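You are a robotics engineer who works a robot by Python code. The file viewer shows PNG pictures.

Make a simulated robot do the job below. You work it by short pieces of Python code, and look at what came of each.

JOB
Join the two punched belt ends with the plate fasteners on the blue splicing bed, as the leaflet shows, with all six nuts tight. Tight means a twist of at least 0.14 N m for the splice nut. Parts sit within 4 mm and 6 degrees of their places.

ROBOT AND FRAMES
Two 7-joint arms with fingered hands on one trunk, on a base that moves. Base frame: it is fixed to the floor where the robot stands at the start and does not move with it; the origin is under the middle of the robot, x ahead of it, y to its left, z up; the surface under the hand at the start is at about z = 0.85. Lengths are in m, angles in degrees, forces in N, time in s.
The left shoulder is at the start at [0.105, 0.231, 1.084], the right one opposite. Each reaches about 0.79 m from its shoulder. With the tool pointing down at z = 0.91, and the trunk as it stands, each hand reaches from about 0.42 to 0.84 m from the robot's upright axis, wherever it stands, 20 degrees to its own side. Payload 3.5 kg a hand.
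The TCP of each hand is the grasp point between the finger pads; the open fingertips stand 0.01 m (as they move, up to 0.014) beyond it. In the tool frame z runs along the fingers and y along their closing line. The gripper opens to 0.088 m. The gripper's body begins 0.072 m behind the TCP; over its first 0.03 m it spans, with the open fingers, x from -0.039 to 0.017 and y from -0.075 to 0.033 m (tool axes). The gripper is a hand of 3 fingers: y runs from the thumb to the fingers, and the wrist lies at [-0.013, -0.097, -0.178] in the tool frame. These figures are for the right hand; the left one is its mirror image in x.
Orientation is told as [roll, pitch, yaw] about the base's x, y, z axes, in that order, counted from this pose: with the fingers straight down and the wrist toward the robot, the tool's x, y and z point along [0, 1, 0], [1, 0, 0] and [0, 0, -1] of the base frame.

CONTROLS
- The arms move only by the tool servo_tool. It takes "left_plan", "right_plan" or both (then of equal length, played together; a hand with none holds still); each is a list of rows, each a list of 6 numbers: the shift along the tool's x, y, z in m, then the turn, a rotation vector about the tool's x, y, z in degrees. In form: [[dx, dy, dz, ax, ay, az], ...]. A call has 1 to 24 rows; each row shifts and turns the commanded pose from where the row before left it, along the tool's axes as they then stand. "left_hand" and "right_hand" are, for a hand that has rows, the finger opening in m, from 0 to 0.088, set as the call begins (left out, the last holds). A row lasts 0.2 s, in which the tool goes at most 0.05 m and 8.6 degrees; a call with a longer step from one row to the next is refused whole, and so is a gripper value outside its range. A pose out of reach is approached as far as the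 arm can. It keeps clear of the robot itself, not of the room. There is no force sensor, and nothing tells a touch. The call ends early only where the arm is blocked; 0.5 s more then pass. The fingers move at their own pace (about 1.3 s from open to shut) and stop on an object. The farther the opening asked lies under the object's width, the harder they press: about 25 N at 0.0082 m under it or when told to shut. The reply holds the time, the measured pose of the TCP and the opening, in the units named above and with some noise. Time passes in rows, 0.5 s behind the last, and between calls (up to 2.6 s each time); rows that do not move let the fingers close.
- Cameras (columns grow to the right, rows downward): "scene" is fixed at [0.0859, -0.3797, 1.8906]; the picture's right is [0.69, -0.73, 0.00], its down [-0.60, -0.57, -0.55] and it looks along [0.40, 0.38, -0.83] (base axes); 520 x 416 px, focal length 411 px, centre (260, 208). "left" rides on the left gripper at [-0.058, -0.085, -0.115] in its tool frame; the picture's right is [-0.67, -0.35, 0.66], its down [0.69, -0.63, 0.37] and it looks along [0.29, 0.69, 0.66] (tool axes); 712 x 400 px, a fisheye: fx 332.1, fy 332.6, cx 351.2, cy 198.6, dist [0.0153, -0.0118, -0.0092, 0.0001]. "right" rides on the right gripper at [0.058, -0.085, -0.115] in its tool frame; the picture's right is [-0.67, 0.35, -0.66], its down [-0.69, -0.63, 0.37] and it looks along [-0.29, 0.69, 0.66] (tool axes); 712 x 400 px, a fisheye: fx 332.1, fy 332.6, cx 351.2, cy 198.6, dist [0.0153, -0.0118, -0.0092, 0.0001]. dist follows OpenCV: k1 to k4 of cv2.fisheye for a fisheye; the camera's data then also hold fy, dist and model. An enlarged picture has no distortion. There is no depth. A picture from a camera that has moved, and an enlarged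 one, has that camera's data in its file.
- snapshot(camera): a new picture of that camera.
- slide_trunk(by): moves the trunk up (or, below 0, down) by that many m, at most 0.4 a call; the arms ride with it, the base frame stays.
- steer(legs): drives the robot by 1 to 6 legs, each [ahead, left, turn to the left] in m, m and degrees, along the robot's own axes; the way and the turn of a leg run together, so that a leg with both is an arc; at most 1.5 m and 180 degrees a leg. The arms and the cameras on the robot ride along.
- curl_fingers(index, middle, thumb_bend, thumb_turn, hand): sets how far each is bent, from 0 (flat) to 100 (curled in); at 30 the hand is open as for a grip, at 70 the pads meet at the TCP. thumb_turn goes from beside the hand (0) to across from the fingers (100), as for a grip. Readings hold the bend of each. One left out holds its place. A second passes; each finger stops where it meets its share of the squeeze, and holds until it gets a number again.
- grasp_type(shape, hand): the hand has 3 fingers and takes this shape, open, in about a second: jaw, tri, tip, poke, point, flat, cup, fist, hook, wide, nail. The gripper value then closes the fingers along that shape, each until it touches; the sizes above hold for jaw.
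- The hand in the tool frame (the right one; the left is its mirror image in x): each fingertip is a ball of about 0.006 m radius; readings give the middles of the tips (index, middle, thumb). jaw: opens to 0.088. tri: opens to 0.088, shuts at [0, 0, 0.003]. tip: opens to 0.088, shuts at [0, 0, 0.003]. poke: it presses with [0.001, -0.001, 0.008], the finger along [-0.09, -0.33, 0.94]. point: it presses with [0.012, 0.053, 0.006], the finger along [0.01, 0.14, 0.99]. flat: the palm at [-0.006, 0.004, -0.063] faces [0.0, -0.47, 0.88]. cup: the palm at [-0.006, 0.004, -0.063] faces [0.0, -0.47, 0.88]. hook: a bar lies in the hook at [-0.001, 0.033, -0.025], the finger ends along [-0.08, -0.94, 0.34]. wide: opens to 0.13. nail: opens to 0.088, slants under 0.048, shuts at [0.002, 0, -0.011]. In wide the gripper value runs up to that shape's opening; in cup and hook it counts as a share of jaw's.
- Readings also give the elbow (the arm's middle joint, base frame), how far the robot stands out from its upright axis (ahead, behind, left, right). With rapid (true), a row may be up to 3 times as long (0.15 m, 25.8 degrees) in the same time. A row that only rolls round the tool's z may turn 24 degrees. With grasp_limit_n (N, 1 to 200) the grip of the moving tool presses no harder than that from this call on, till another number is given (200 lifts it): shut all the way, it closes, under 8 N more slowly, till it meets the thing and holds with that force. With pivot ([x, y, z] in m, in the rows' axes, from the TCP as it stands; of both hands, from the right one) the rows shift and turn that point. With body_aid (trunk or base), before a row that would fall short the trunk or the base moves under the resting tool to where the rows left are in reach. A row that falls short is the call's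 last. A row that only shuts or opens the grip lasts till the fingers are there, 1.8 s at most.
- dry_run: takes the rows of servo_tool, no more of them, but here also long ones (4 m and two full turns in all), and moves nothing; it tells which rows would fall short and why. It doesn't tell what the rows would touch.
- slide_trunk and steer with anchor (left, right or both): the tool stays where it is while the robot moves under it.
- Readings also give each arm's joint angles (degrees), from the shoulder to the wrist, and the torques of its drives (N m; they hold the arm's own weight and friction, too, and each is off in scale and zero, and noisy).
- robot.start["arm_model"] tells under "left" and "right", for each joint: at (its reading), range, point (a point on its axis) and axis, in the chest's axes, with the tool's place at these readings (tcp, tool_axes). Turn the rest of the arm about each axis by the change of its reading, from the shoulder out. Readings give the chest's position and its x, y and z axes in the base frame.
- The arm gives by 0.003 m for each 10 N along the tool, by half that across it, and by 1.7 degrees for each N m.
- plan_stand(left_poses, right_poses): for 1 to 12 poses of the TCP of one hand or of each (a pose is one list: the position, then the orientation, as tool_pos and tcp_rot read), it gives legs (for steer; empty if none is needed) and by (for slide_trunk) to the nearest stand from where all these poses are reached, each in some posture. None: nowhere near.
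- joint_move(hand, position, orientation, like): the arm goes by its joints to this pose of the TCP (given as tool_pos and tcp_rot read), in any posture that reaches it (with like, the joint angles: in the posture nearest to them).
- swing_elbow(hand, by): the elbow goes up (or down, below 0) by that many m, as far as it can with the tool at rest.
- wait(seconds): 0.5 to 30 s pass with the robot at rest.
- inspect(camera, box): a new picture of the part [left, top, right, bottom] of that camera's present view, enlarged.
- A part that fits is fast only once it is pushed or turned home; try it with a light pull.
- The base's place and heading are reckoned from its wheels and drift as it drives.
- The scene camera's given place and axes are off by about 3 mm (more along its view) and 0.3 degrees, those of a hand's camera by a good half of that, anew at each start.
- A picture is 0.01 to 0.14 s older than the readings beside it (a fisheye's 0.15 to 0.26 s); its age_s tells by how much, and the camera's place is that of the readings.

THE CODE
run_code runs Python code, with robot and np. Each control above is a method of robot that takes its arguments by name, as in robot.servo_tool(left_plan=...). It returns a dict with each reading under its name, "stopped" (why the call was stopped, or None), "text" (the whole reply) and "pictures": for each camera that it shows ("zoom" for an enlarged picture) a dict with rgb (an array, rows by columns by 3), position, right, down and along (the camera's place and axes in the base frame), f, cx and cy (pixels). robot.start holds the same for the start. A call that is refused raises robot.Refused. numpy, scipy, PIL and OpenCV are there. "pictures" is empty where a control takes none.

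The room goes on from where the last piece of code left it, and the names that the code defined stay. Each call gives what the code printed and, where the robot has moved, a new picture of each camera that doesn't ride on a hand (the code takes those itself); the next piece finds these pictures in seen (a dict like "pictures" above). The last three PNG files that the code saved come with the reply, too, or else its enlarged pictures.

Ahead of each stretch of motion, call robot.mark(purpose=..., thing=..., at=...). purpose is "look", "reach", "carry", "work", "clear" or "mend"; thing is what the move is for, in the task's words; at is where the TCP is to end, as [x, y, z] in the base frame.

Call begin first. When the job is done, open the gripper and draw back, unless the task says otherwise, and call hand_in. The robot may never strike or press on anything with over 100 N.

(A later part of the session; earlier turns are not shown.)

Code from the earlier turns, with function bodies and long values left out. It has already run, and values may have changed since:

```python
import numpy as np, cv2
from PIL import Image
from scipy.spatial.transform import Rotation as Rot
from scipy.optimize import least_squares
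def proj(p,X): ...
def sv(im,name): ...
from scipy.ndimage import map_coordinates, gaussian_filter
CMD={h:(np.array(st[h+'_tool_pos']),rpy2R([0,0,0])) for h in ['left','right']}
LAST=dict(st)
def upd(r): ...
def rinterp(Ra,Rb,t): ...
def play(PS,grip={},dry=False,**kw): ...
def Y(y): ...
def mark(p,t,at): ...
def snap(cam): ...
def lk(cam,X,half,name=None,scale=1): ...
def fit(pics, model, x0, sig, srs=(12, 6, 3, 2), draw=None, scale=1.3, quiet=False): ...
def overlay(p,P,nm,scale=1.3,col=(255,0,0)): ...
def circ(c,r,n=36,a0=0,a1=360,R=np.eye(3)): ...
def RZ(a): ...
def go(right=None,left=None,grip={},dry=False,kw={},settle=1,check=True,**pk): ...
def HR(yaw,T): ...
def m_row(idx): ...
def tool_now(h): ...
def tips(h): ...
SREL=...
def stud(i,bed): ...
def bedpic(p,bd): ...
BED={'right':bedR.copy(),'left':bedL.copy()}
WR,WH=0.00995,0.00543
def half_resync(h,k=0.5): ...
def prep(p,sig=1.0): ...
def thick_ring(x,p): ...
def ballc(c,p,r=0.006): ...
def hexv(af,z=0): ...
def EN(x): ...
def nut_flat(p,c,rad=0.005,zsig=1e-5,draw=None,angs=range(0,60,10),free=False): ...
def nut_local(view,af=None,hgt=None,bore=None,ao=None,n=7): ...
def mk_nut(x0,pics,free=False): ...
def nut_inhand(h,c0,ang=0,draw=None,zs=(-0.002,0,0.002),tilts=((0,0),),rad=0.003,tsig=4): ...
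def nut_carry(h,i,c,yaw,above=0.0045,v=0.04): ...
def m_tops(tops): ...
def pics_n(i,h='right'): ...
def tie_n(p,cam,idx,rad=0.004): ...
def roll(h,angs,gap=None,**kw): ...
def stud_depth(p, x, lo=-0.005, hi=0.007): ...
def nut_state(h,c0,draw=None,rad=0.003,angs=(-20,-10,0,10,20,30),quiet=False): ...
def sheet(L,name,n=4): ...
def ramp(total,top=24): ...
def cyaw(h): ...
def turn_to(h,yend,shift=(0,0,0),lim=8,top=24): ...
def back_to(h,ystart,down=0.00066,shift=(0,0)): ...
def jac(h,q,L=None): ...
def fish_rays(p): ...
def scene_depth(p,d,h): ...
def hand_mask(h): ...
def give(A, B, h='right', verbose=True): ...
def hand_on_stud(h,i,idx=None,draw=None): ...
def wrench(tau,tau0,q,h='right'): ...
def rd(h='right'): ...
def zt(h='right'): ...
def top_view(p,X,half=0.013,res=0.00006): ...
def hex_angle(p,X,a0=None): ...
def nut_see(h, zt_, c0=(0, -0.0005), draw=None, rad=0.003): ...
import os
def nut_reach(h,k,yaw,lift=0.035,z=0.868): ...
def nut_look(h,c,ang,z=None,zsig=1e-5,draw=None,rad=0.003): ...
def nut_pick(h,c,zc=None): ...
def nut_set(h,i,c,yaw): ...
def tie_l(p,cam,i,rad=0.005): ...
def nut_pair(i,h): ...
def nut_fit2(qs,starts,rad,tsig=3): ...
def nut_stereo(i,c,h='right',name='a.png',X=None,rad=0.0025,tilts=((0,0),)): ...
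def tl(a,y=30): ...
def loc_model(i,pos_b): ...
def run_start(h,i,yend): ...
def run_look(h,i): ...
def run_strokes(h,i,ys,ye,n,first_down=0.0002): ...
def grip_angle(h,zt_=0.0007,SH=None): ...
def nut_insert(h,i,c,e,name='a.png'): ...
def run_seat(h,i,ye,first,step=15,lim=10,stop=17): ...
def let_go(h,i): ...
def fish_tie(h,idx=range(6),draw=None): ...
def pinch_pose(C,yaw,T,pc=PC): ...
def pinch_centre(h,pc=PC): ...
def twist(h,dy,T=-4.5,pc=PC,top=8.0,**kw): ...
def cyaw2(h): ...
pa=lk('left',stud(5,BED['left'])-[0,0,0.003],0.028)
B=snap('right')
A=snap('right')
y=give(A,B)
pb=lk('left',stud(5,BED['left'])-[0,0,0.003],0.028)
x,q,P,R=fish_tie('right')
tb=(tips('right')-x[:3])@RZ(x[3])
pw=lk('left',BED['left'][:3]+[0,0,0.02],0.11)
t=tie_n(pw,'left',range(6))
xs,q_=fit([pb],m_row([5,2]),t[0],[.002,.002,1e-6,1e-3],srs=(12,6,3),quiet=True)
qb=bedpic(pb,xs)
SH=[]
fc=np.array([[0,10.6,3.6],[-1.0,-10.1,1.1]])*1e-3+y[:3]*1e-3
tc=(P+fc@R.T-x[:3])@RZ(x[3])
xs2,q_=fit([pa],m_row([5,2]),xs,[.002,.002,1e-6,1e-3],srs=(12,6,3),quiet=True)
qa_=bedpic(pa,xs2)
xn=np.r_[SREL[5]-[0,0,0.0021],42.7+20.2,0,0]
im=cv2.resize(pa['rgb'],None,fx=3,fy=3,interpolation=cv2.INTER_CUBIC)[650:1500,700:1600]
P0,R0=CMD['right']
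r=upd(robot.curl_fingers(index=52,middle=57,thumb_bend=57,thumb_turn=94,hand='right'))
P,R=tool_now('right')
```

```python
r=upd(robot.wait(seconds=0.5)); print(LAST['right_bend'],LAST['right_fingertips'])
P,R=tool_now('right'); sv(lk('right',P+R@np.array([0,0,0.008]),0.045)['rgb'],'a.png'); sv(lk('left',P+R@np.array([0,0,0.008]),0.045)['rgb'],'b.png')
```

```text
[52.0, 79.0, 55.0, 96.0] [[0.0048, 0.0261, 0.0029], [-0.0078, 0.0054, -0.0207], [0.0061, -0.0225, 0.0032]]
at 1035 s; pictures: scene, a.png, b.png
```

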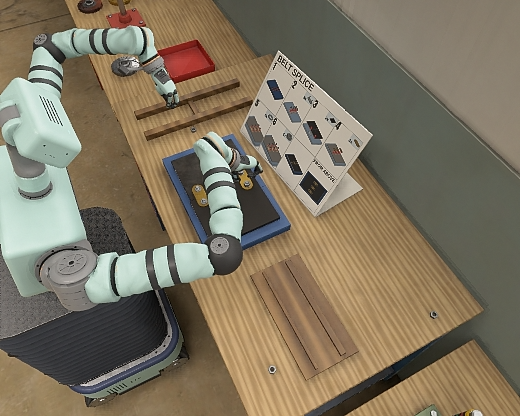

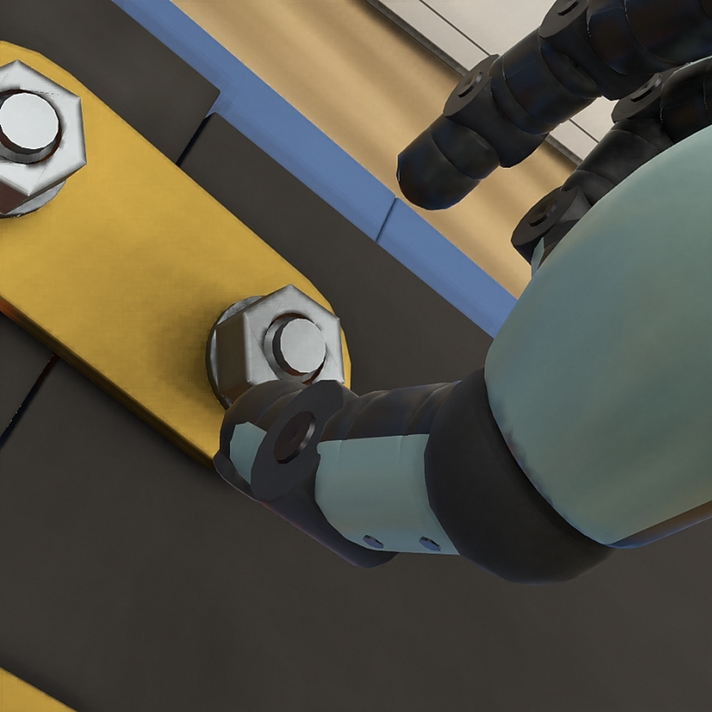

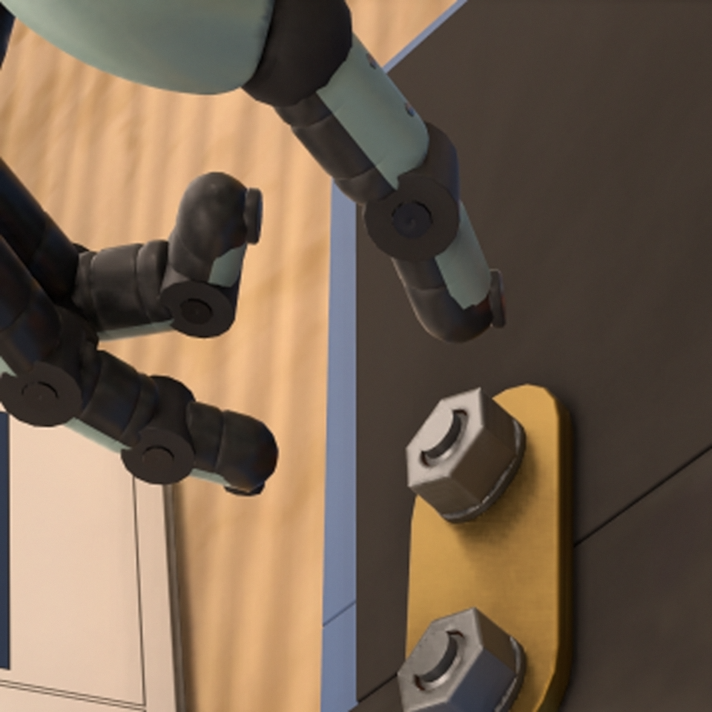

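```python
half_resync('right'); P0,R0=CMD['right']; R1=Y(57.7); S=stud(5,np.array([0.5456,0.1986,0.8803,-20.1])); Pt=S-R1@np.array([-0.001,0,0.008])
go(right=[(Pt+[0,0,0.012],rinterp(R0,R1,0.8)),(Pt,R1)],v=0.01,v0=0.005,v1=0.003,blend=0.008,settle=1); print(LAST['right_bend'],LAST['right_fingertips'])
x,q,P,R=fish_tie('right',draw='b.png'); print(x,q,'stud top in tool',(R.T@(stud(5,x)-P)*1000).round(1),'cmd',CMD['right'][0],P)
sv(lk('right',P+R@np.array([0,0,0.008]),0.04)['rgb'],'a.png')
```

```text
right t 1038.0 [0.5987, 0.1533, 0.9165] [0.0, -0.1, 57.6] gap 0.0338 err [-2.9  1.6 -0.5] [ 0.23  0.03 -0.15]
[52.0, 66.0, 56.0, 96.0] [[0.0048, 0.0261, 0.0029], [-0.0092, 0.0162, -0.002], [0.0077, -0.0232, 0.0033]]
[  0.5437   0.1986   0.8792 -20.4853] [-0.7  4.   3.5 -0.2 -3.3  1.  -0.6 -2.6 -0.   0.  -0.9] stud top in tool [-2.7 -1.3  8.6] cmd [0.6011 0.1522 0.9163] [0.5981 0.1539 0.9158]
at 1038 s; pictures: scene, b.png, a.png
```

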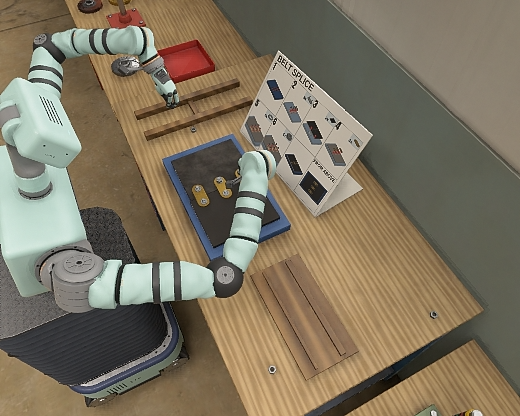

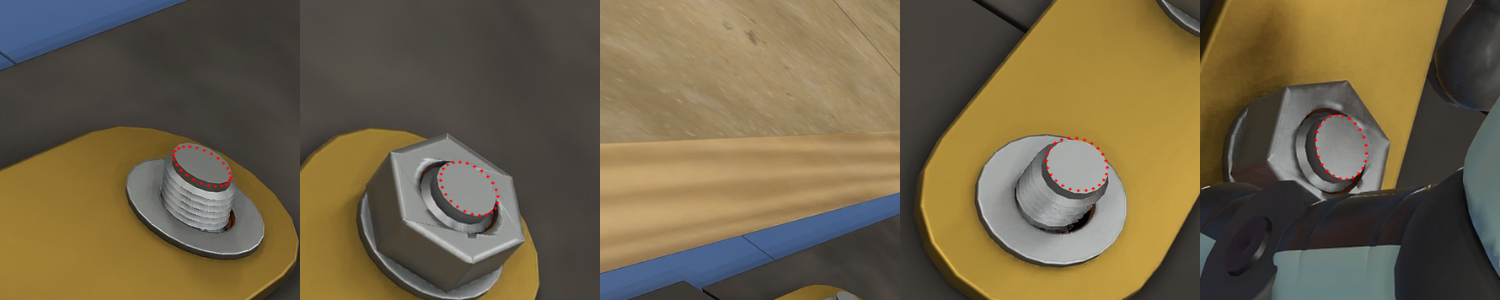

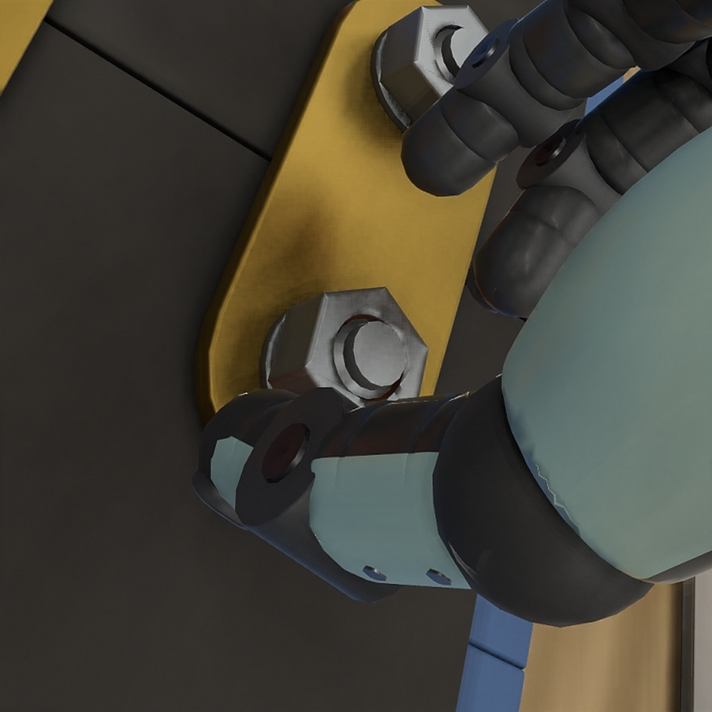

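```python
r=upd(robot.curl_fingers(index=56,middle=59,thumb_bend=61,thumb_turn=95,hand='right')); print(LAST['clock'],LAST['right_bend'],LAST['right_fingertips'])
x,q,P,R=fish_tie('right',idx=[0,1,4,5]); print(x,q,'stud top in tool',(R.T@(stud(5,x)-P)*1000).round(1))
SH=[]; c,a,dz,an=nut_see('right',0.0105,c0=(-0.0025,-0.0013),draw=SH); sheet(SH,'b.png')
sv(lk('right',P+R@np.array([0,0,0.008]),0.04)['rgb'],'a.png')
```

```text
1038.9 [56.0, 60.0, 60.0, 97.0] [[0.0049, 0.0207, 0.0029], [-0.0092, 0.017, 0.0026], [0.0058, -0.0176, 0.0029]]
[  0.5438   0.1984   0.8792 -20.3599] [-1.8  4.1  2.5 -0.3 -0.8 -2.1  0.2  0.3 -0.5] stud top in tool [-2.7 -1.3  8.5]
t 1038.9 yaw 57.5 nut in tool [-2.6 -1.2 10.5] flats at 42.3 (rel -15.1, q 5.3) stud over nut 2.3 (13) (20, 92, 0.29)
at 1039 s; pictures: scene, b.png, a.png
```

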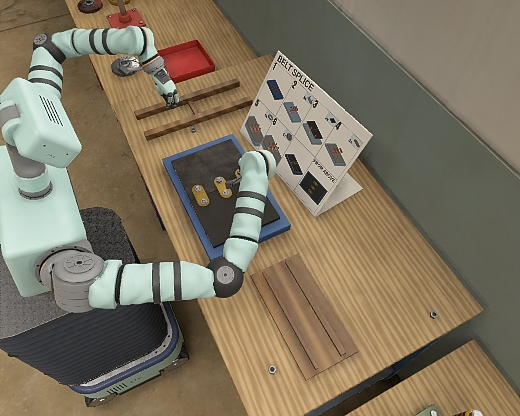

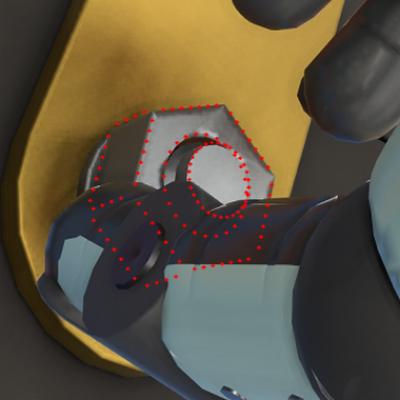

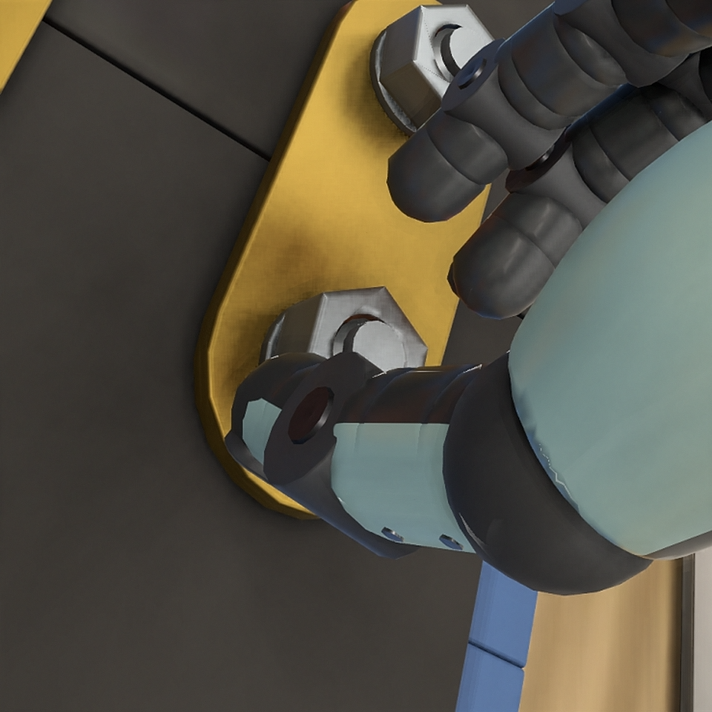

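```python
P0,R0=CMD['right']; C=P0+R0@np.array([-0.00265,-0.00125,0.0103]); R1=Y(cyaw2('right')+3); pc=np.array([-0.0017,-0.0003,0]); P1=C-R1@pc
mark('work','splice nut',P1)
play({'right':[(np.r_[P1[:2],P1[2]+z_],R1) for z_ in (0.007,0.003,0.0,0.0)]},grasp_limit_n=16); rd3=lambda: print('  t',LAST['clock'],LAST['right_tcp_rot'],LAST['right_joint torques'],LAST['right_bend'],(np.array(LAST['right_fingertips'])*1000).round(1).tolist())
rd3(); tau0=LAST['right_joint torques']
x,q,P,R=fish_tie('right',idx=[0,1,4,5]); print(q,'stud top in tool',(R.T@(stud(5,x)-P)*1000).round(1))
SH=[zt()]; A=snap('right')
r=upd(robot.curl_fingers(middle=74,thumb_bend=74,hand='right')); rd3(); B=snap('right'); SH.append(zt())
y=give(A,B); w=wrench(LAST['right_joint torques'],tau0,LAST['right_joint angles'])
a=grip_angle('right',0.0003); sheet(SH,'a.png'); sv(lk('left',stud(5,BED['left'])-[0,0,0.003],0.03)['rgb'],'b.png')
```

```text
t 1039.8 [0.0, 0.0, 60.4] [14.13, 5.23, 5.12, 1.49, 0.14, 0.21, 0.05] [56.0, 59.0, 60.0, 97.0] [[4.9, 20.7, 2.9], [-9.1, 18.3, 4.2], [5.8, -17.6, 2.9]]
[ 0.5  0.4 -0.8 -0.1  0.2 -0.3  0.5] stud top in tool [-1.2  0.7  0.1]
  t 1041.1 [0.2, 0.0, 60.5] [14.63, 5.08, 5.28, 0.67, -0.25, 0.36, -0.02] [56.0, 64.0, 76.0, 97.0] [[4.9, 20.7, 2.9], [-10.5, 13.2, 3.2], [10.5, 6.9, -1.9]]
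give: shift mm [ 1.36 -2.72  1.11] turn deg [ 0.03  -0.063  0.038] -> twist 0.02 N m (sd 0.004 deg)
from the joints: force [-3.2  1.9  0.5] moment [ 0.07  0.05 -0.03]
   yaw 60.6 flats 42.5 rel -18.2 (q 3.6) [[4.9, 20.7, 2.9], [10.5, 6.9, -1.9]]
at 1041 s; pictures: scene, a.png, b.png
```

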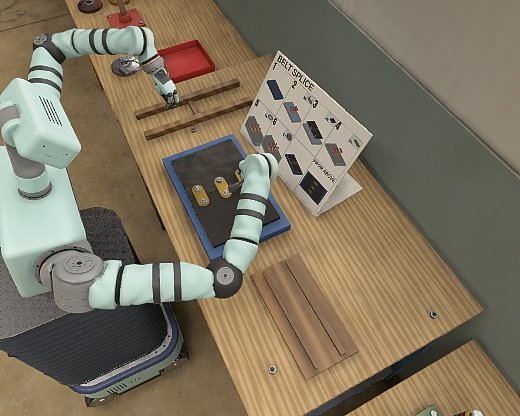

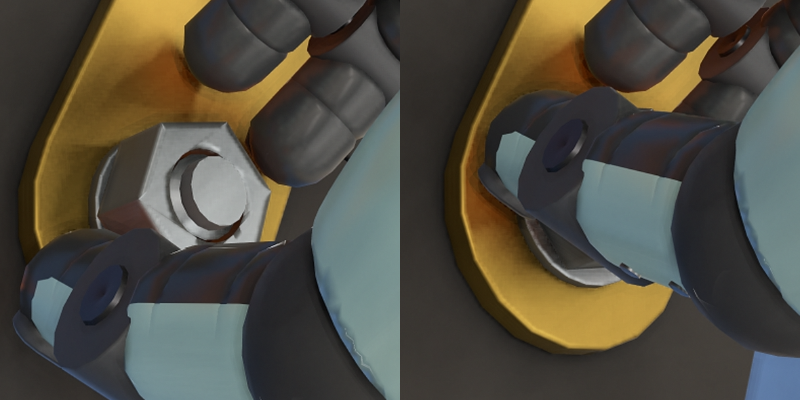

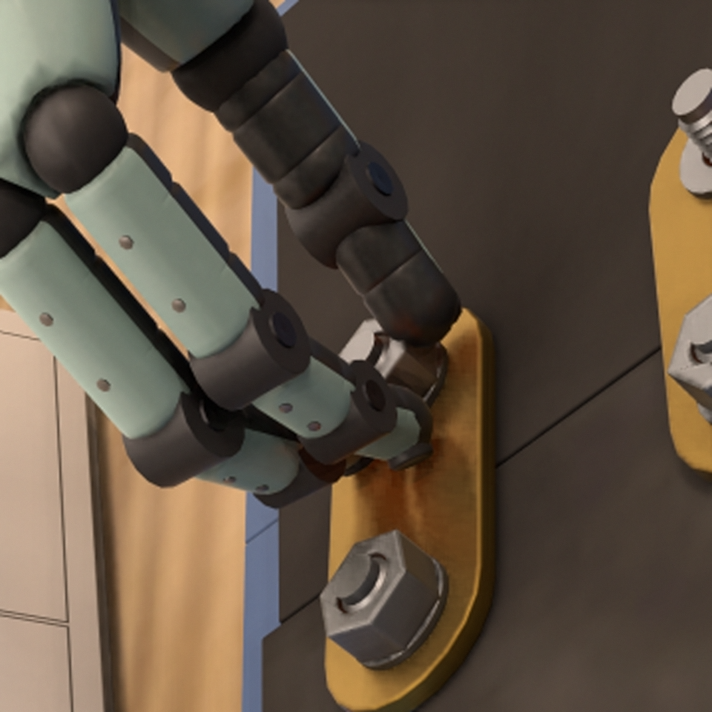

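```python
P0,R0=CMD['right']; mark('mend','splice nut',P0-[0,0,0.002])
play({'right':[(P0+[0,0,z_],R0) for z_ in (0.005,0.010)]})
r=upd(robot.curl_fingers(index=59,middle=59,thumb_bend=59,thumb_turn=100,hand='right')); rd3()
x,q,P,R=fish_tie('right',idx=[0,1,4,5]); cs=R.T@(stud(5,x)-P); print(q,'stud top in tool',(cs*1000).round(1))
SH=[]; c,a,dz,an=nut_see('right',cs[2]+0.0021,c0=cs[:2],draw=SH); sheet(SH,'b.png')
```

```text
t 1043.0 [0.0, 0.0, 60.5] [14.32, 5.22, 5.47, 1.61, 0.25, 0.26, 0.05] [59.0, 59.0, 60.0, 100.0] [[5.2, 18.5, 3.2], [-8.5, 17.8, 4.2], [0.3, -18.5, 1.9]]
[-2.7  1.9  4.2 -0.2  0.  -2.1 -0.6  0.5  0.2] stud top in tool [-0.9  0.6  7.2]
t 1043.0 yaw 60.4 nut in tool [-0.9  1.1  9.3] flats at 40.3 (rel -20.1, q 8.6) stud over nut 1.9 (92) (24, 92, 0.28)
at 1043 s; pictures: scene, b.png
```

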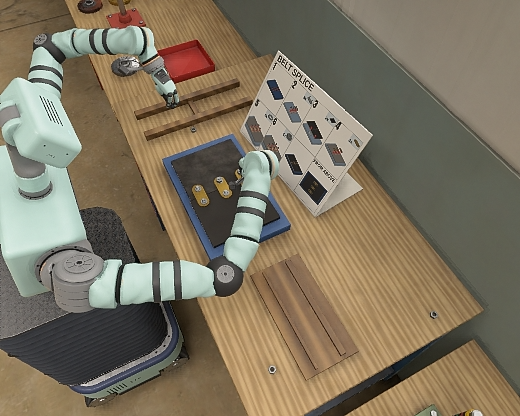

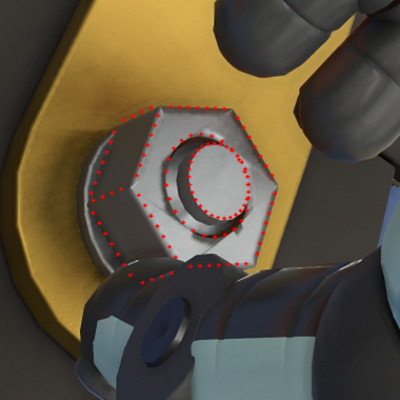

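```python
P0,R0=CMD['right']; C=P0+R0@np.array([-0.0012,0.0012,0.0])-[0,0,0.0124]; PM=np.array([-0.00425,-0.0003,0.0]); P1,R1=pinch_pose(C,44.3,-3.5,PM)
mark('work','splice nut',P1)
play({'right':[(P1+[0,0,z_],rinterp(R0,R1,a)) for z_,a in ((0.0105,0.5),(0.008,1),(0.004,1),(0.001,1),(0,1))]},grasp_limit_n=200); rd3()
SH=[]; c,a,dz,an=nut_see('right',-0.0003,c0=PM[:2],draw=SH); sheet(SH,'a.png')
x,q,P,R=fish_tie('right',idx=[0,1,4,5]); cs=R.T@(stud(5,x)-P); print(q,'stud top in tool',(cs*1000).round(1),P,CMD['right'][0])
sv(lk('left',stud(5,BED['left'])-[0,0,0.003],0.03)['rgb'],'b.png')
```

```text
t 1044.2 [0.0, -3.3, 44.3] [11.73, 4.95, 4.29, 1.31, 0.12, -0.11, -0.01] [59.0, 59.0, 60.0, 100.0] [[5.2, 18.5, 3.2], [-8.8, 18.0, 3.1], [0.3, -18.5, 1.9]]
t 1044.2 yaw 44.4 nut in tool [-4.6  0.6 -0.2] flats at 40.5 (rel -3.8, q 6.5) stud over nut 2.0 (34) (22, 92, 0.59)
[-1.6  2.9  1.5 -0.5 -0.3 -0.7 -0.3  0.4  0.9] stud top in tool [-4.5  0.2 -2.8] [0.5974 0.1548 0.9054] [0.6002 0.1546 0.9036]
at 1044 s; pictures: scene, a.png, b.png
```

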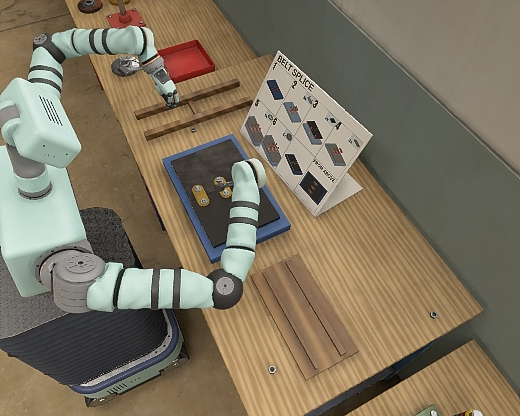

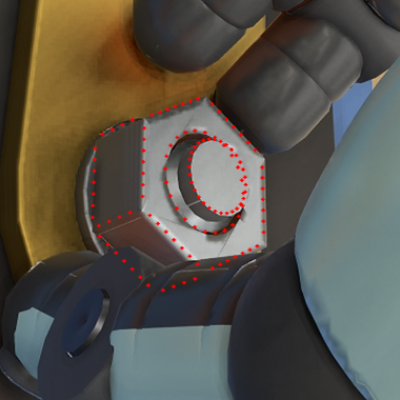

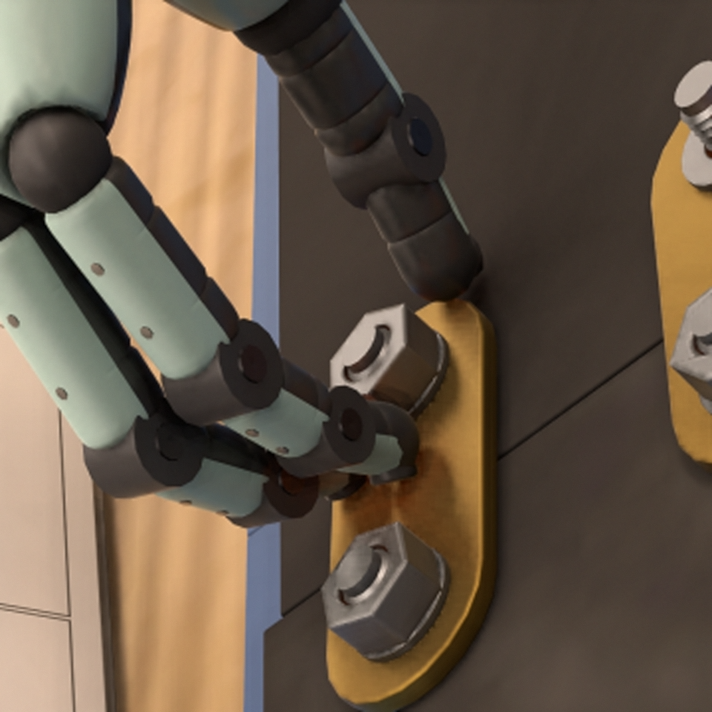

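```python
tau0=LAST['right_joint torques']; A=snap('right'); SH=[zt()]
r=upd(robot.curl_fingers(middle=70,thumb_bend=70,hand='right')); rd3(); B=snap('right')
y=give(A,B); w=wrench(LAST['right_joint torques'],tau0,LAST['right_joint angles'])
def grip_angle(h,zt_=0.0007,SH=None,c0=(0,-0.0007),lo=-20):
    P,R=tool_now(h); X=P+R@np.r_[c0,zt_]; p=lk(h,X,0.026); y=cyaw_(R); best=None
    for dx,dy in ((0,0),(0.001,0),(-0.001,0),(0,0.001),(0,-0.001)):
        an,qa=hex_angle(p,X+R@np.array([dx,dy,0]))
        if best is None or qa>best[1]: best=(an,qa)
    a=(best[0]-y-lo)%60+lo
    if SH is not None: SH.append(cv2.resize(p['rgb'][60:650,60:650],(400,400)))
    print('   yaw %.1f flats %.1f rel %.1f (q %.1f)'%(y,best[0],a,best[1])); return a
def cyaw_(R): return (np.degrees(np.arctan2(R[1,0],R[0,0]))-90+180)%360-180
a=grip_angle('right',-0.0005,SH,c0=(-0.0045,0.0),lo=-35); sheet(SH,'a.png'); sv(lk('left',stud(5,BED['left'])-[0,0,0.003],0.03)['rgb'],'b.png')
```

```text
t 1045.4 [-0.3, -3.7, 44.4] [10.58, 3.43, 2.49, -0.01, -0.44, -0.26, -0.05] [59.0, 60.0, 70.0, 100.0] [[5.2, 18.5, 3.2], [-10.4, 15.1, 5.6], [-1.1, -11.4, 4.1]]
give: shift mm [ 0.93 -2.48 -2.38] turn deg [-0.37  -0.169  0.081] -> twist 0.05 N m (sd 0.004 deg)
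from the joints: force [-2.6  5.3  5.9] moment [ 0.22 -0.02  0.04]
   yaw 44.4 flats 40.3 rel -4.1 (q 8.4)
at 1047 s; pictures: scene, a.png, b.png
```

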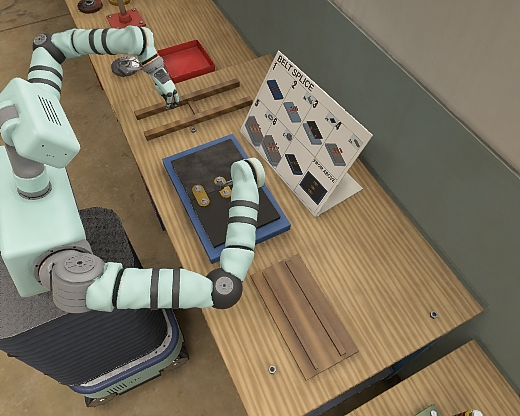

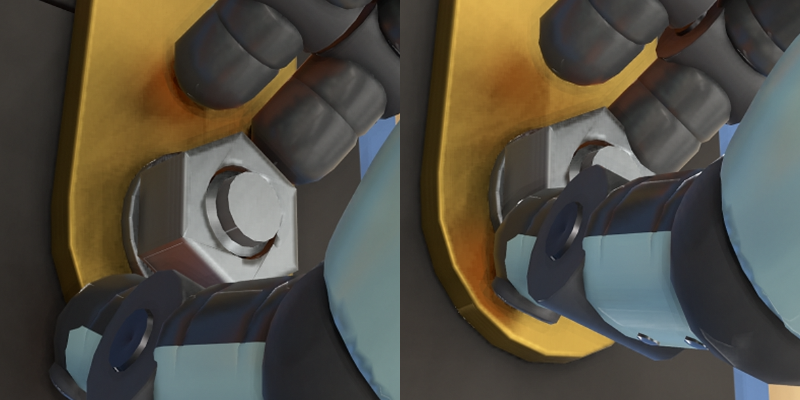

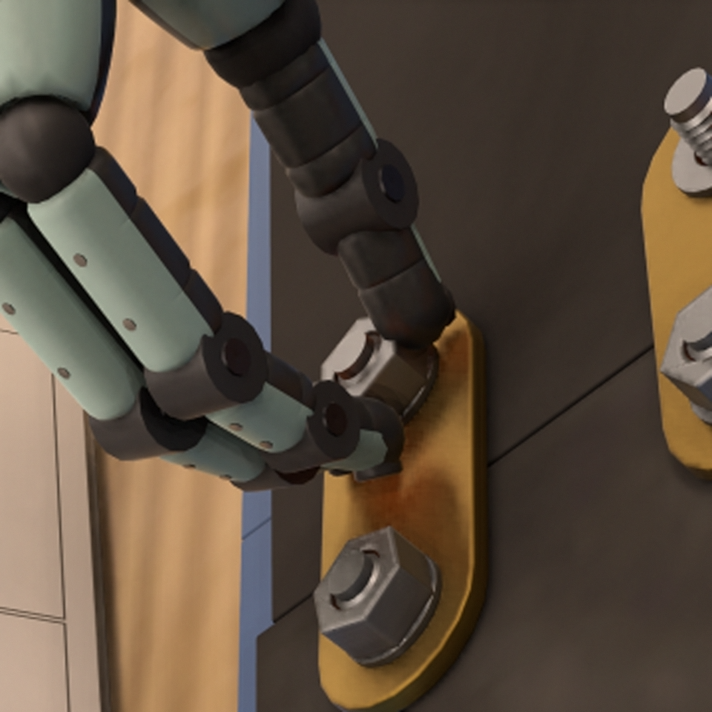

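```python
P0,R0=CMD['right']
play({'right':[(P0+[0,0,z_],R0) for z_ in (0.0012,0.0025,0.0025)]}); rd3(); SH=[]
y=give(A,snap('right')); a=grip_angle('right',0.002,SH,c0=(-0.005,0.002),lo=-35)
r=upd(robot.curl_fingers(middle=74,thumb_bend=72,hand='right')); rd3(); y=give(A,snap('right')); a=grip_angle('right',0.002,SH,c0=(-0.005,0.002),lo=-35)
sheet(SH,'a.png'); sv(lk('left',stud(5,BED['left'])-[0,0,0.003],0.03)['rgb'],'b.png')
```

```text
t 1048.4 [-0.2, -3.5, 44.4] [9.17, 6.83, 1.6, -1.17, -1.31, -1.67, -0.18] [59.0, 61.0, 71.0, 100.0] [[5.2, 18.5, 3.2], [-10.9, 12.5, 8.2], [1.6, -7.6, 3.1]]
give: shift mm [ 2.67  0.09 -5.05] turn deg [-0.285 -0.044 -0.008] -> twist 0.00 N m (sd 0.004 deg)
   yaw 44.3 flats 30.3 rel -14.0 (q 5.5)
  t 1050.4 [-0.1, -3.4, 44.3] [9.56, 3.98, 2.4, 0.51, -0.29, -0.42, -0.03] [59.0, 62.0, 73.0, 100.0] [[5.2, 18.5, 3.2], [-8.9, 10.7, 6.9], [0.5, -4.1, 0.4]]
give: shift mm [ 0.84 -0.79 -5.22] turn deg [-0.098 -0.073  0.101] -> twist 0.06 N m (sd 0.004 deg)
   yaw 44.3 flats 29.0 rel -15.3 (q 5.3)
at 1050 s; pictures: scene, a.png, b.png
```

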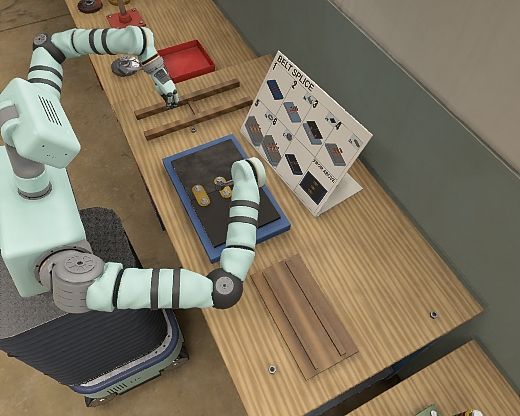

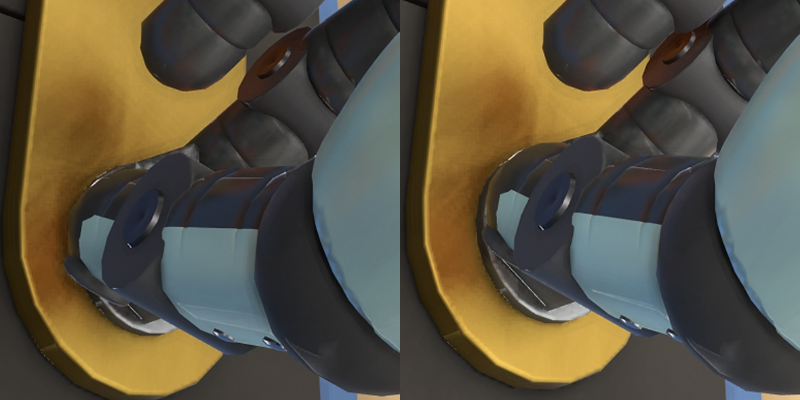

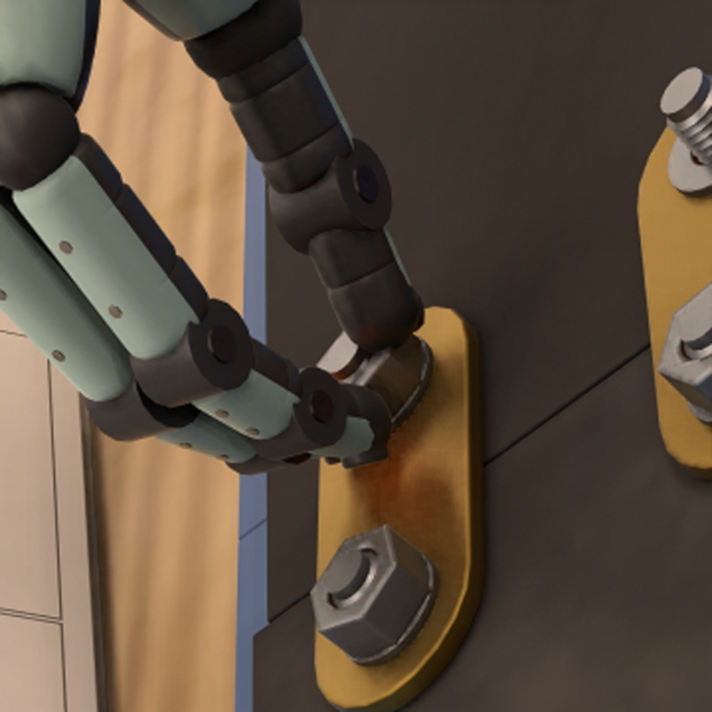

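```python
r=upd(robot.curl_fingers(middle=59,thumb_bend=58,hand='right')); rd3(); y=give(A,snap('right'))
SH=[]; c,a,dz,an=nut_see('right',0.0012,c0=PM[:2],draw=SH); sheet(SH,'a.png'); sv(lk('left',stud(5,BED['left'])-[0,0,0.003],0.03)['rgb'],'b.png')
```

```text
t 1051.8 [-0.3, -3.6, 44.5] [9.12, 6.15, 2.12, 0.16, -0.29, -1.21, -0.02] [59.0, 61.0, 56.0, 100.0] [[5.2, 18.5, 3.2], [-10.1, 11.8, 7.7], [0.3, -23.2, 3.4]]
give: shift mm [ 0.77  0.77 -4.52] turn deg [-0.324 -0.157  0.083] -> twist 0.05 N m (sd 0.003 deg)
t 1051.8 yaw 44.4 nut in tool [-5.3 -3.1  1. ] flats at 37.6 (rel -6.8, q 6.9) stud over nut 2.1 (96) (29, 92, 0.42)
at 1052 s; pictures: scene, a.png, b.png
```

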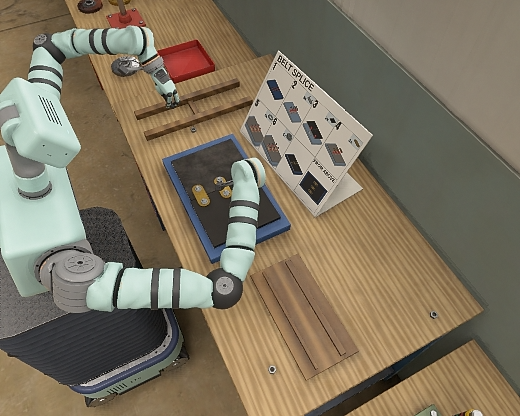

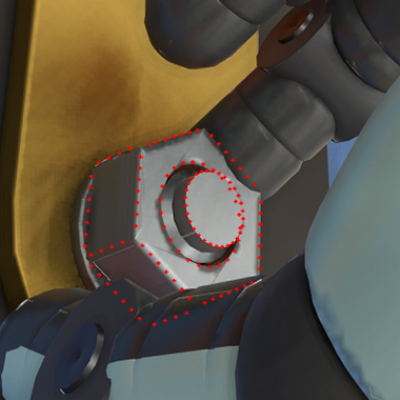

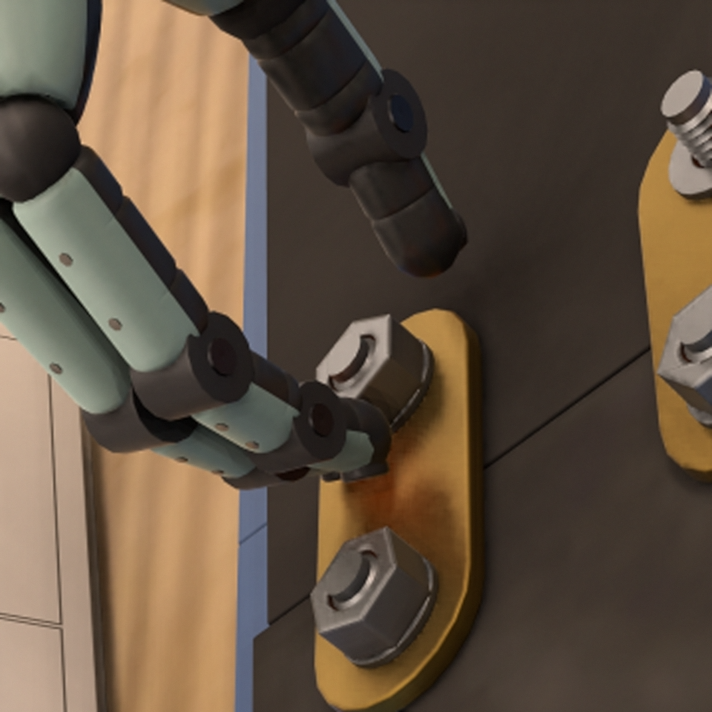

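```python
P0,R0=CMD['right']; C=pinch_centre('right',PM); mark('mend','splice nut',C+[0,0,0.032])
play({'right':[pinch_pose(C+[0,0,z_],44.3+dy,-3.5,PM+(np.array([-0.0015,0,0])-PM)*dy/65.3) for z_,dy in ((0.004,0),(0.011,3),(0.019,10),(0.026,18),(0.031,26),(0.034,34),(0.034,42),(0.034,50),(0.034,58),(0.034,65.3))]})
r=upd(robot.grasp_type(shape='jaw',hand='right')); rd3()
def stud_marks(h,idx=range(6)):
    P,R=tool_now(h); base=snap(h); out=[]; bed=BED[h].copy(); bed[3]=-20.2
    for k in idx:
        X=stud(k,bed); uv=proj(base,X); t=R.T@(X-P)
        if not(30<uv[0]<682 and 22<uv[1]<378 and (hand_mask(h)[int(uv[1]),int(uv[0])] or np.linalg.norm(t[:2])<0.008)): continue
        p=lk(h,X,0.03); u=proj(p,X)
        if not(40<u[0]<p['rgb'].shape[1]-40 and 40<u[1]<p['rgb'].shape[0]-40): continue
        m=lambda x,p: circ(x[:3],0.0039,32); best=None; im=prep(p).mean(2); f=lambda uv: map_coordinates(im,[uv[:,1],uv[:,0]],order=1,mode='nearest')
        g=np.arange(-0.005,0.0051,0.00025); D=np.array([[a,b,0] for a in g for b in g]); ci=circ(X,0.0035,24)[0]; co=circ(X,0.0043,24)[0]
        ff=lambda Pp: map_coordinates(im,[proj(p,Pp)[...,1],proj(p,Pp)[...,0]],order=1,mode='nearest'); I=ff(ci[None]+D[:,None]); O=ff(co[None]+D[:,None]); I2=ff(circ(X,0.002,12)[0][None]+D[:,None])
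        s=np.minimum(abs(I-O),50).mean(1)-1.5*np.c_[I,I2].std(1); x,q=fit([p],m,X+D[np.argmax(s)],[.002,.002,1e-6],srs=(5,3),quiet=True)
        out.append(dict(k=k,p=p,X=x,uv=proj(p,x),q=q,s=s.max()))
    return out,P,R
def tie_free(h,i,idx=range(6),draw=None,sig=0.0004,update=False):
    M,P,R=stud_marks(h,idx); good=[o for o in M if o['q'][0]>=10 and o['s']>5]
    def pos(y,k):
        j=k%3; c=0.5*(SREL[j]+SREL[j+3]); S=c+RZ(y[6+3*j+2])@(SREL[k]-c)+np.r_[y[6+3*j:6+3*j+2],0]; return S
    def world(y,k): return BED[h][:3]+y[:3]+Rot.from_euler('xyz',y[3:6]+[0,0,-20.2],degrees=True).as_matrix()@pos(y,k)
    sg=np.r_[[.004,.004,.003,0.12,0.12,0.3],[sig,sig,np.degrees(sig/0.03)]*3]
    def res(z): y=z*sg; return np.concatenate([(proj(o['p'],world(y,o['k']))-o['uv'])/o['p']['f']*np.linalg.norm(o['X']-o['p']['position'])/0.00008 for o in good]+[z])
    s=least_squares(res,np.zeros(15),loss='soft_l1',f_scale=2); y=s.x*sg; c=R.T@(world(y,i)-P); cov=np.linalg.inv(s.jac.T@s.jac)
    print('studs',[(o['k'],o['q'][0],round(o['s'])) for o in M],'res',abs(s.fun[:-15]).max().round(1),'plates',(y[6:].reshape(3,3)*[1000,1000,1]).round(1).tolist(),'sd z %.1f'%(np.sqrt(cov[2,2])*3),'-> stud top in tool',(c*1000).round(1),'bed z',round(BED[h][2]+y[2],4))
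    if update:
        new=np.array([pos(y,k) for k in range(6)]); SREL[:]=new
    if draw:
        L=[]
        for o in M: overlay(o['p'],circ(o['X'],0.0039,24)[0],'/tmp/_t.png',1); im=np.array(Image.open('/tmp/_t.png').convert('RGB')); u=np.clip(o['uv'].astype(int),120,None); L.append(cv2.resize(im[u[1]-120:u[1]+120,u[0]-120:u[0]+120],(240,240)))
        os.remove('/tmp/_t.png'); sv(np.hstack(L),draw)
    return c
cs=tie_free('right',5,draw='a.png',sig=0.0008); sv(snap('right')['rgb'],'b.png'); print(CMD['right'][0])
```

```text
t 1055.4 [-0.1, -3.1, 109.5] [16.51, 4.73, 3.51, 1.79, 0.39, 0.22, 0.02] [31.0, 31.0, 31.0, 100.0] [[4.6, 49.3, 2.2], [-8.5, 47.3, 4.4], [0.0, -48.8, 0.3]]
studs [(0, 25, 44), (1, 25, 34), (3, 22, 39), (4, 19, 46), (5, 17, 36)] res 0.1 plates [[-0.3, 0.6, 0.9], [-0.2, -0.4, 0.9], [0.5, -0.3, 0.9]] sd z 0.4 -> stud top in tool [-3.4 -3.5 32.2] bed z 0.8799
[0.6015 0.1508 0.9401]
at 1055 s; pictures: scene, a.png, b.png
```

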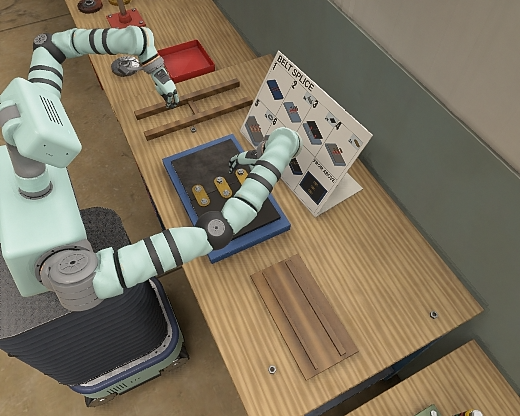

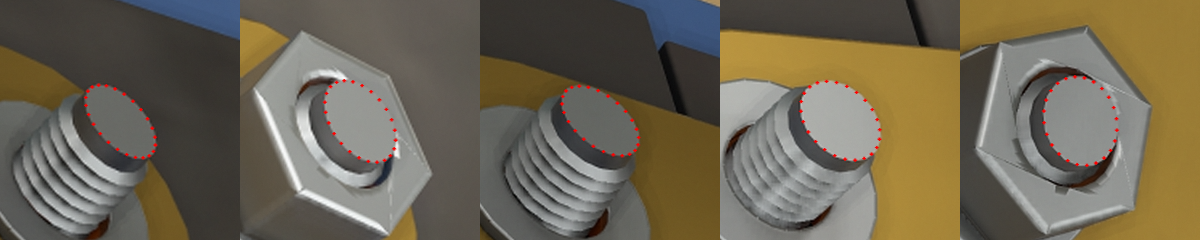

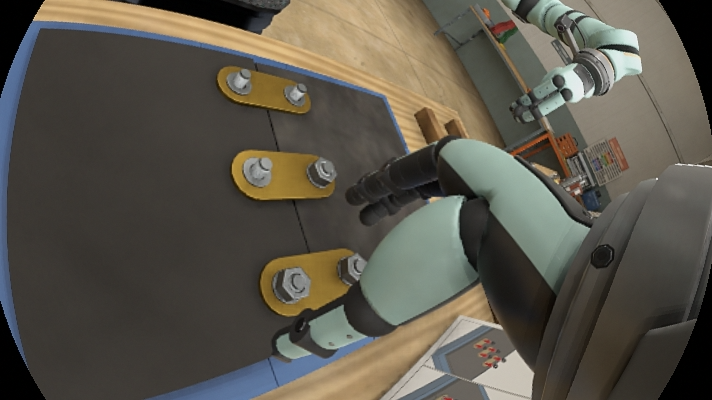

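```python
cs=tie_free('right',5,sig=0.0008,update=True); print((SREL*1000).round(1).tolist())
def aim(h,cs,want,yaw=None,T=None):
    # commanded pose that puts the point now seen at cs (tool axes) at want
    P0,R0=CMD[h]; P,R=tool_now(h); R1=R0 if yaw is None else HR(yaw,T); return P0+R@cs-R1@(R0.T@R)@np.array(want),R1
P0,R0=CMD['right']; P1,R1=aim('right',cs,[-0.0015,0,0.0003]); mark('work','splice nut',P1-[0,0,0.0025])
play({'right':[(P0+(P1-P0)*[b,b,a],R1) for a,b in ((0.0,0.2),(0.05,0.5),(0.15,0.8),(0.3,1),(0.5,1),(0.72,1),(0.9,1),(1,1))]},{'right':0.028}); rd3()
cs=tie_free('right',5); SH=[]; c,a,dz,an=nut_see('right',cs[2]+0.0021,c0=cs[:2],draw=SH); sheet(SH,'a.png'); print(CMD['right'][0])
```

```text
studs [(0, 27, 46), (1, 23, 34), (3, 23, 39), (4, 19, 46), (5, 20, 36)] res 0.2 plates [[-0.4, 0.6, 0.9], [-0.2, -0.4, 1.0], [0.6, -0.3, 1.0]] sd z 0.4 -> stud top in tool [-3.5 -3.4 32.4] bed z 0.8797
[[-69.9, 25.2, 28.0], [0.2, 25.0, 28.0], [70.8, 25.0, 28.0], [-70.6, -24.8, 28.0], [-0.6, -25.0, 28.0], [70.0, -25.0, 28.0]]
  t 1058.9 [-0.1, -3.1, 109.5] [16.28, 5.18, 3.34, 2.43, 0.4, 0.22, 0.07] [58.0, 58.0, 57.0, 100.0] [[5.1, 19.2, 3.1], [-8.7, 19.5, 3.7], [0.1, -20.2, 1.7]]
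studs [(0, 20, 41), (1, 14, 29), (3, 19, 40), (4, 14, 44), (5, 14, 28)] res 0.4 plates [[-0.0, -0.1, -0.3], [0.1, 0.0, -0.1], [-0.1, 0.0, -0.1]] sd z 0.3 -> stud top in tool [-0.7 -0.   0.3] bed z 0.8809
t 1058.9 yaw 109.7 nut in tool [-0.6 -0.2  2.4] flats at 38.2 (rel -11.5, q 9.2) stud over nut 2.2 (60) (28, 92, 0.46)
[0.6039 0.15   0.9079]
at 1059 s; pictures: scene, a.png
```

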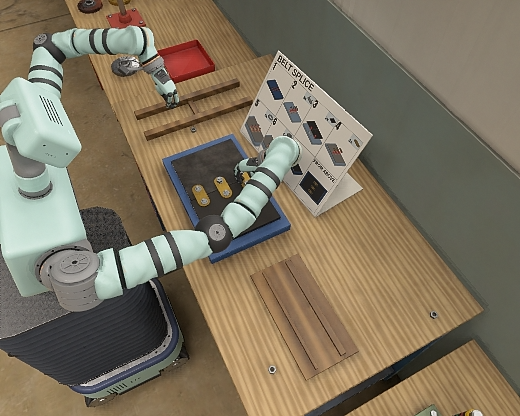

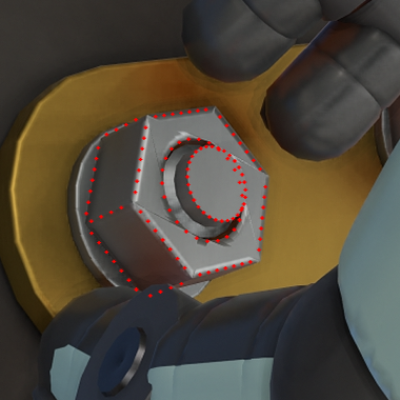

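```python
PJ=np.array([-0.0015,0,0.0]); P0,R0=CMD['right']; P1,R1=aim('right',cs,[-0.0015,0,-0.0021])
play({'right':[(0.5*(P0+P1),R1),(P1,R1)]}); rd3(); tau0=LAST['right_joint torques']; A=snap('right'); SH=[]
roll('right',[0],gap=0.0,grasp_limit_n=20); rd3(); y=give(A,snap('right')); a=grip_angle('right',0.0,SH,c0=PJ[:2],lo=-30)
for k in range(3):
    f=np.array(LAST['right_fingertips'])
    if f[2,1]>-0.008: break
    twist('right',17,T=-3.5,pc=PJ,top=8.5); rd3(); a=grip_angle('right',0.0,SH,c0=PJ[:2],lo=-15+12*k)
sheet(SH,'a.png')
```

```text
t 1059.5 [-0.1, -3.1, 109.5] [16.31, 4.29, 3.32, 2.08, 0.36, 0.17, 0.03] [58.0, 58.0, 57.0, 100.0] [[5.1, 19.2, 3.1], [-8.7, 19.5, 3.7], [0.1, -20.2, 1.7]]
  t 1061.4 [-0.1, -3.2, 109.5] [16.33, 2.53, 2.99, 2.31, 0.4, 0.59, -0.05] [70.0, 65.0, 65.0, 100.0] [[4.6, 6.4, 1.6], [-10.5, 11.7, 3.0], [0.3, -9.3, 1.0]]
give: shift mm [ 1.46 -1.31 -0.03] turn deg [-0.089  0.026  0.088] -> twist 0.05 N m (sd 0.006 deg)
   yaw 109.6 flats 18.3 rel 28.6 (q 7.1)
  t 1062.3 [0.0, -3.5, 92.7] [16.02, 3.54, 4.45, 2.48, 0.3, 0.93, -0.07] [71.0, 65.0, 65.0, 100.0] [[5.0, 5.8, 2.1], [-10.5, 11.7, 3.0], [-3.1, -9.7, 0.9]]
   yaw 92.8 flats 2.7 rel 29.9 (q 5.3)
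  t 1063.1 [0.2, -3.3, 76.0] [15.93, 6.09, 5.7, 0.76, -0.74, 0.84, -0.11] [71.0, 64.0, 65.0, 100.0] [[5.0, 5.8, 2.1], [-10.8, 13.3, 3.2], [-3.1, -9.7, 0.9]]
   yaw 76.0 flats 46.2 rel 30.2 (q 6.3)
  t 1064.0 [0.2, -3.7, 59.1] [15.3, 10.62, 6.74, -1.61, -2.15, -0.2, -0.33] [72.0, 66.0, 73.0, 99.0] [[4.5, 3.1, 0.9], [-10.5, 11.0, 3.6], [6.5, 1.8, -2.1]]
   yaw 59.2 flats 36.7 rel 37.5 (q 5.3)
at 1064 s; pictures: scene, a.png
```

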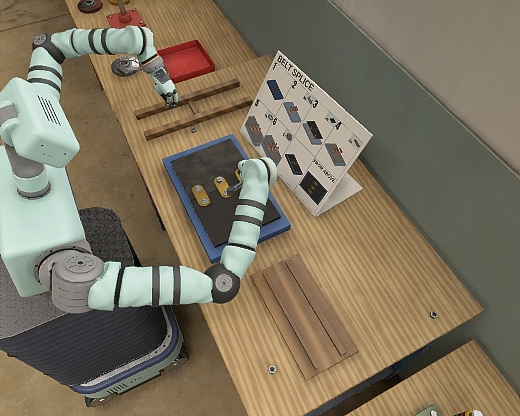

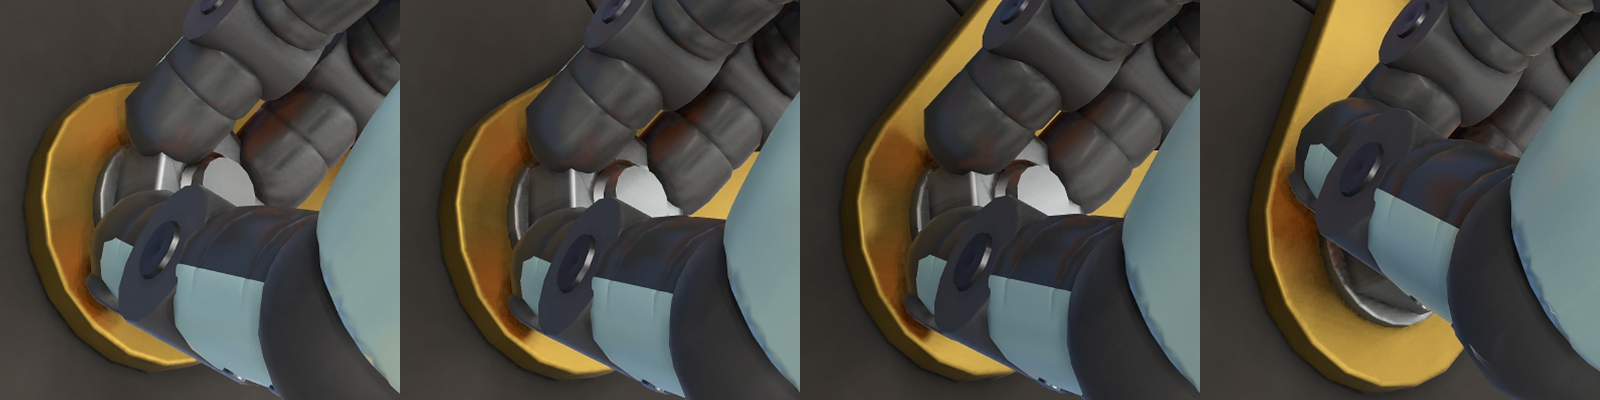

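```python
P0,R0=CMD['right']; mark('clear','splice nut',P0+[0,0,0.011])
play({'right':[(P0+[0,0,z_],R0) for z_ in (0.006,0.011)]}); roll('right',[0],gap=0.028); rd3()
cs=tie_free('right',5); SH=[]; c,a,dz,an=nut_see('right',cs[2]+0.0021,c0=cs[:2],draw=SH); sheet(SH,'a.png'); sv(lk('left',stud(4,BED['left']),0.11)['rgb'],'b.png')
```

```text
t 1066.8 [-0.1, -3.0, 58.5] [14.71, 4.9, 5.23, 1.78, 0.21, 0.32, 0.05] [57.0, 58.0, 59.0, 100.0] [[4.4, 18.7, 3.7], [-10.4, 20.3, 3.1], [0.0, -20.7, 2.7]]
studs [(0, 31, 42), (1, 24, 31), (3, 27, 41), (4, 25, 45), (5, 20, 30)] res 0.1 plates [[-0.1, -0.2, -0.3], [0.0, -0.0, -0.0], [0.1, 0.2, 0.1]] sd z 0.3 -> stud top in tool [-2.3 -0.3  8.9] bed z 0.8794
t 1066.8 yaw 58.7 nut in tool [-2.1 -0.3 11. ] flats at 20.0 (rel 21.4, q 8.9) stud over nut 2.2 (46) (24, 103, 0.51)
at 1067 s; pictures: scene, a.png, b.png
```

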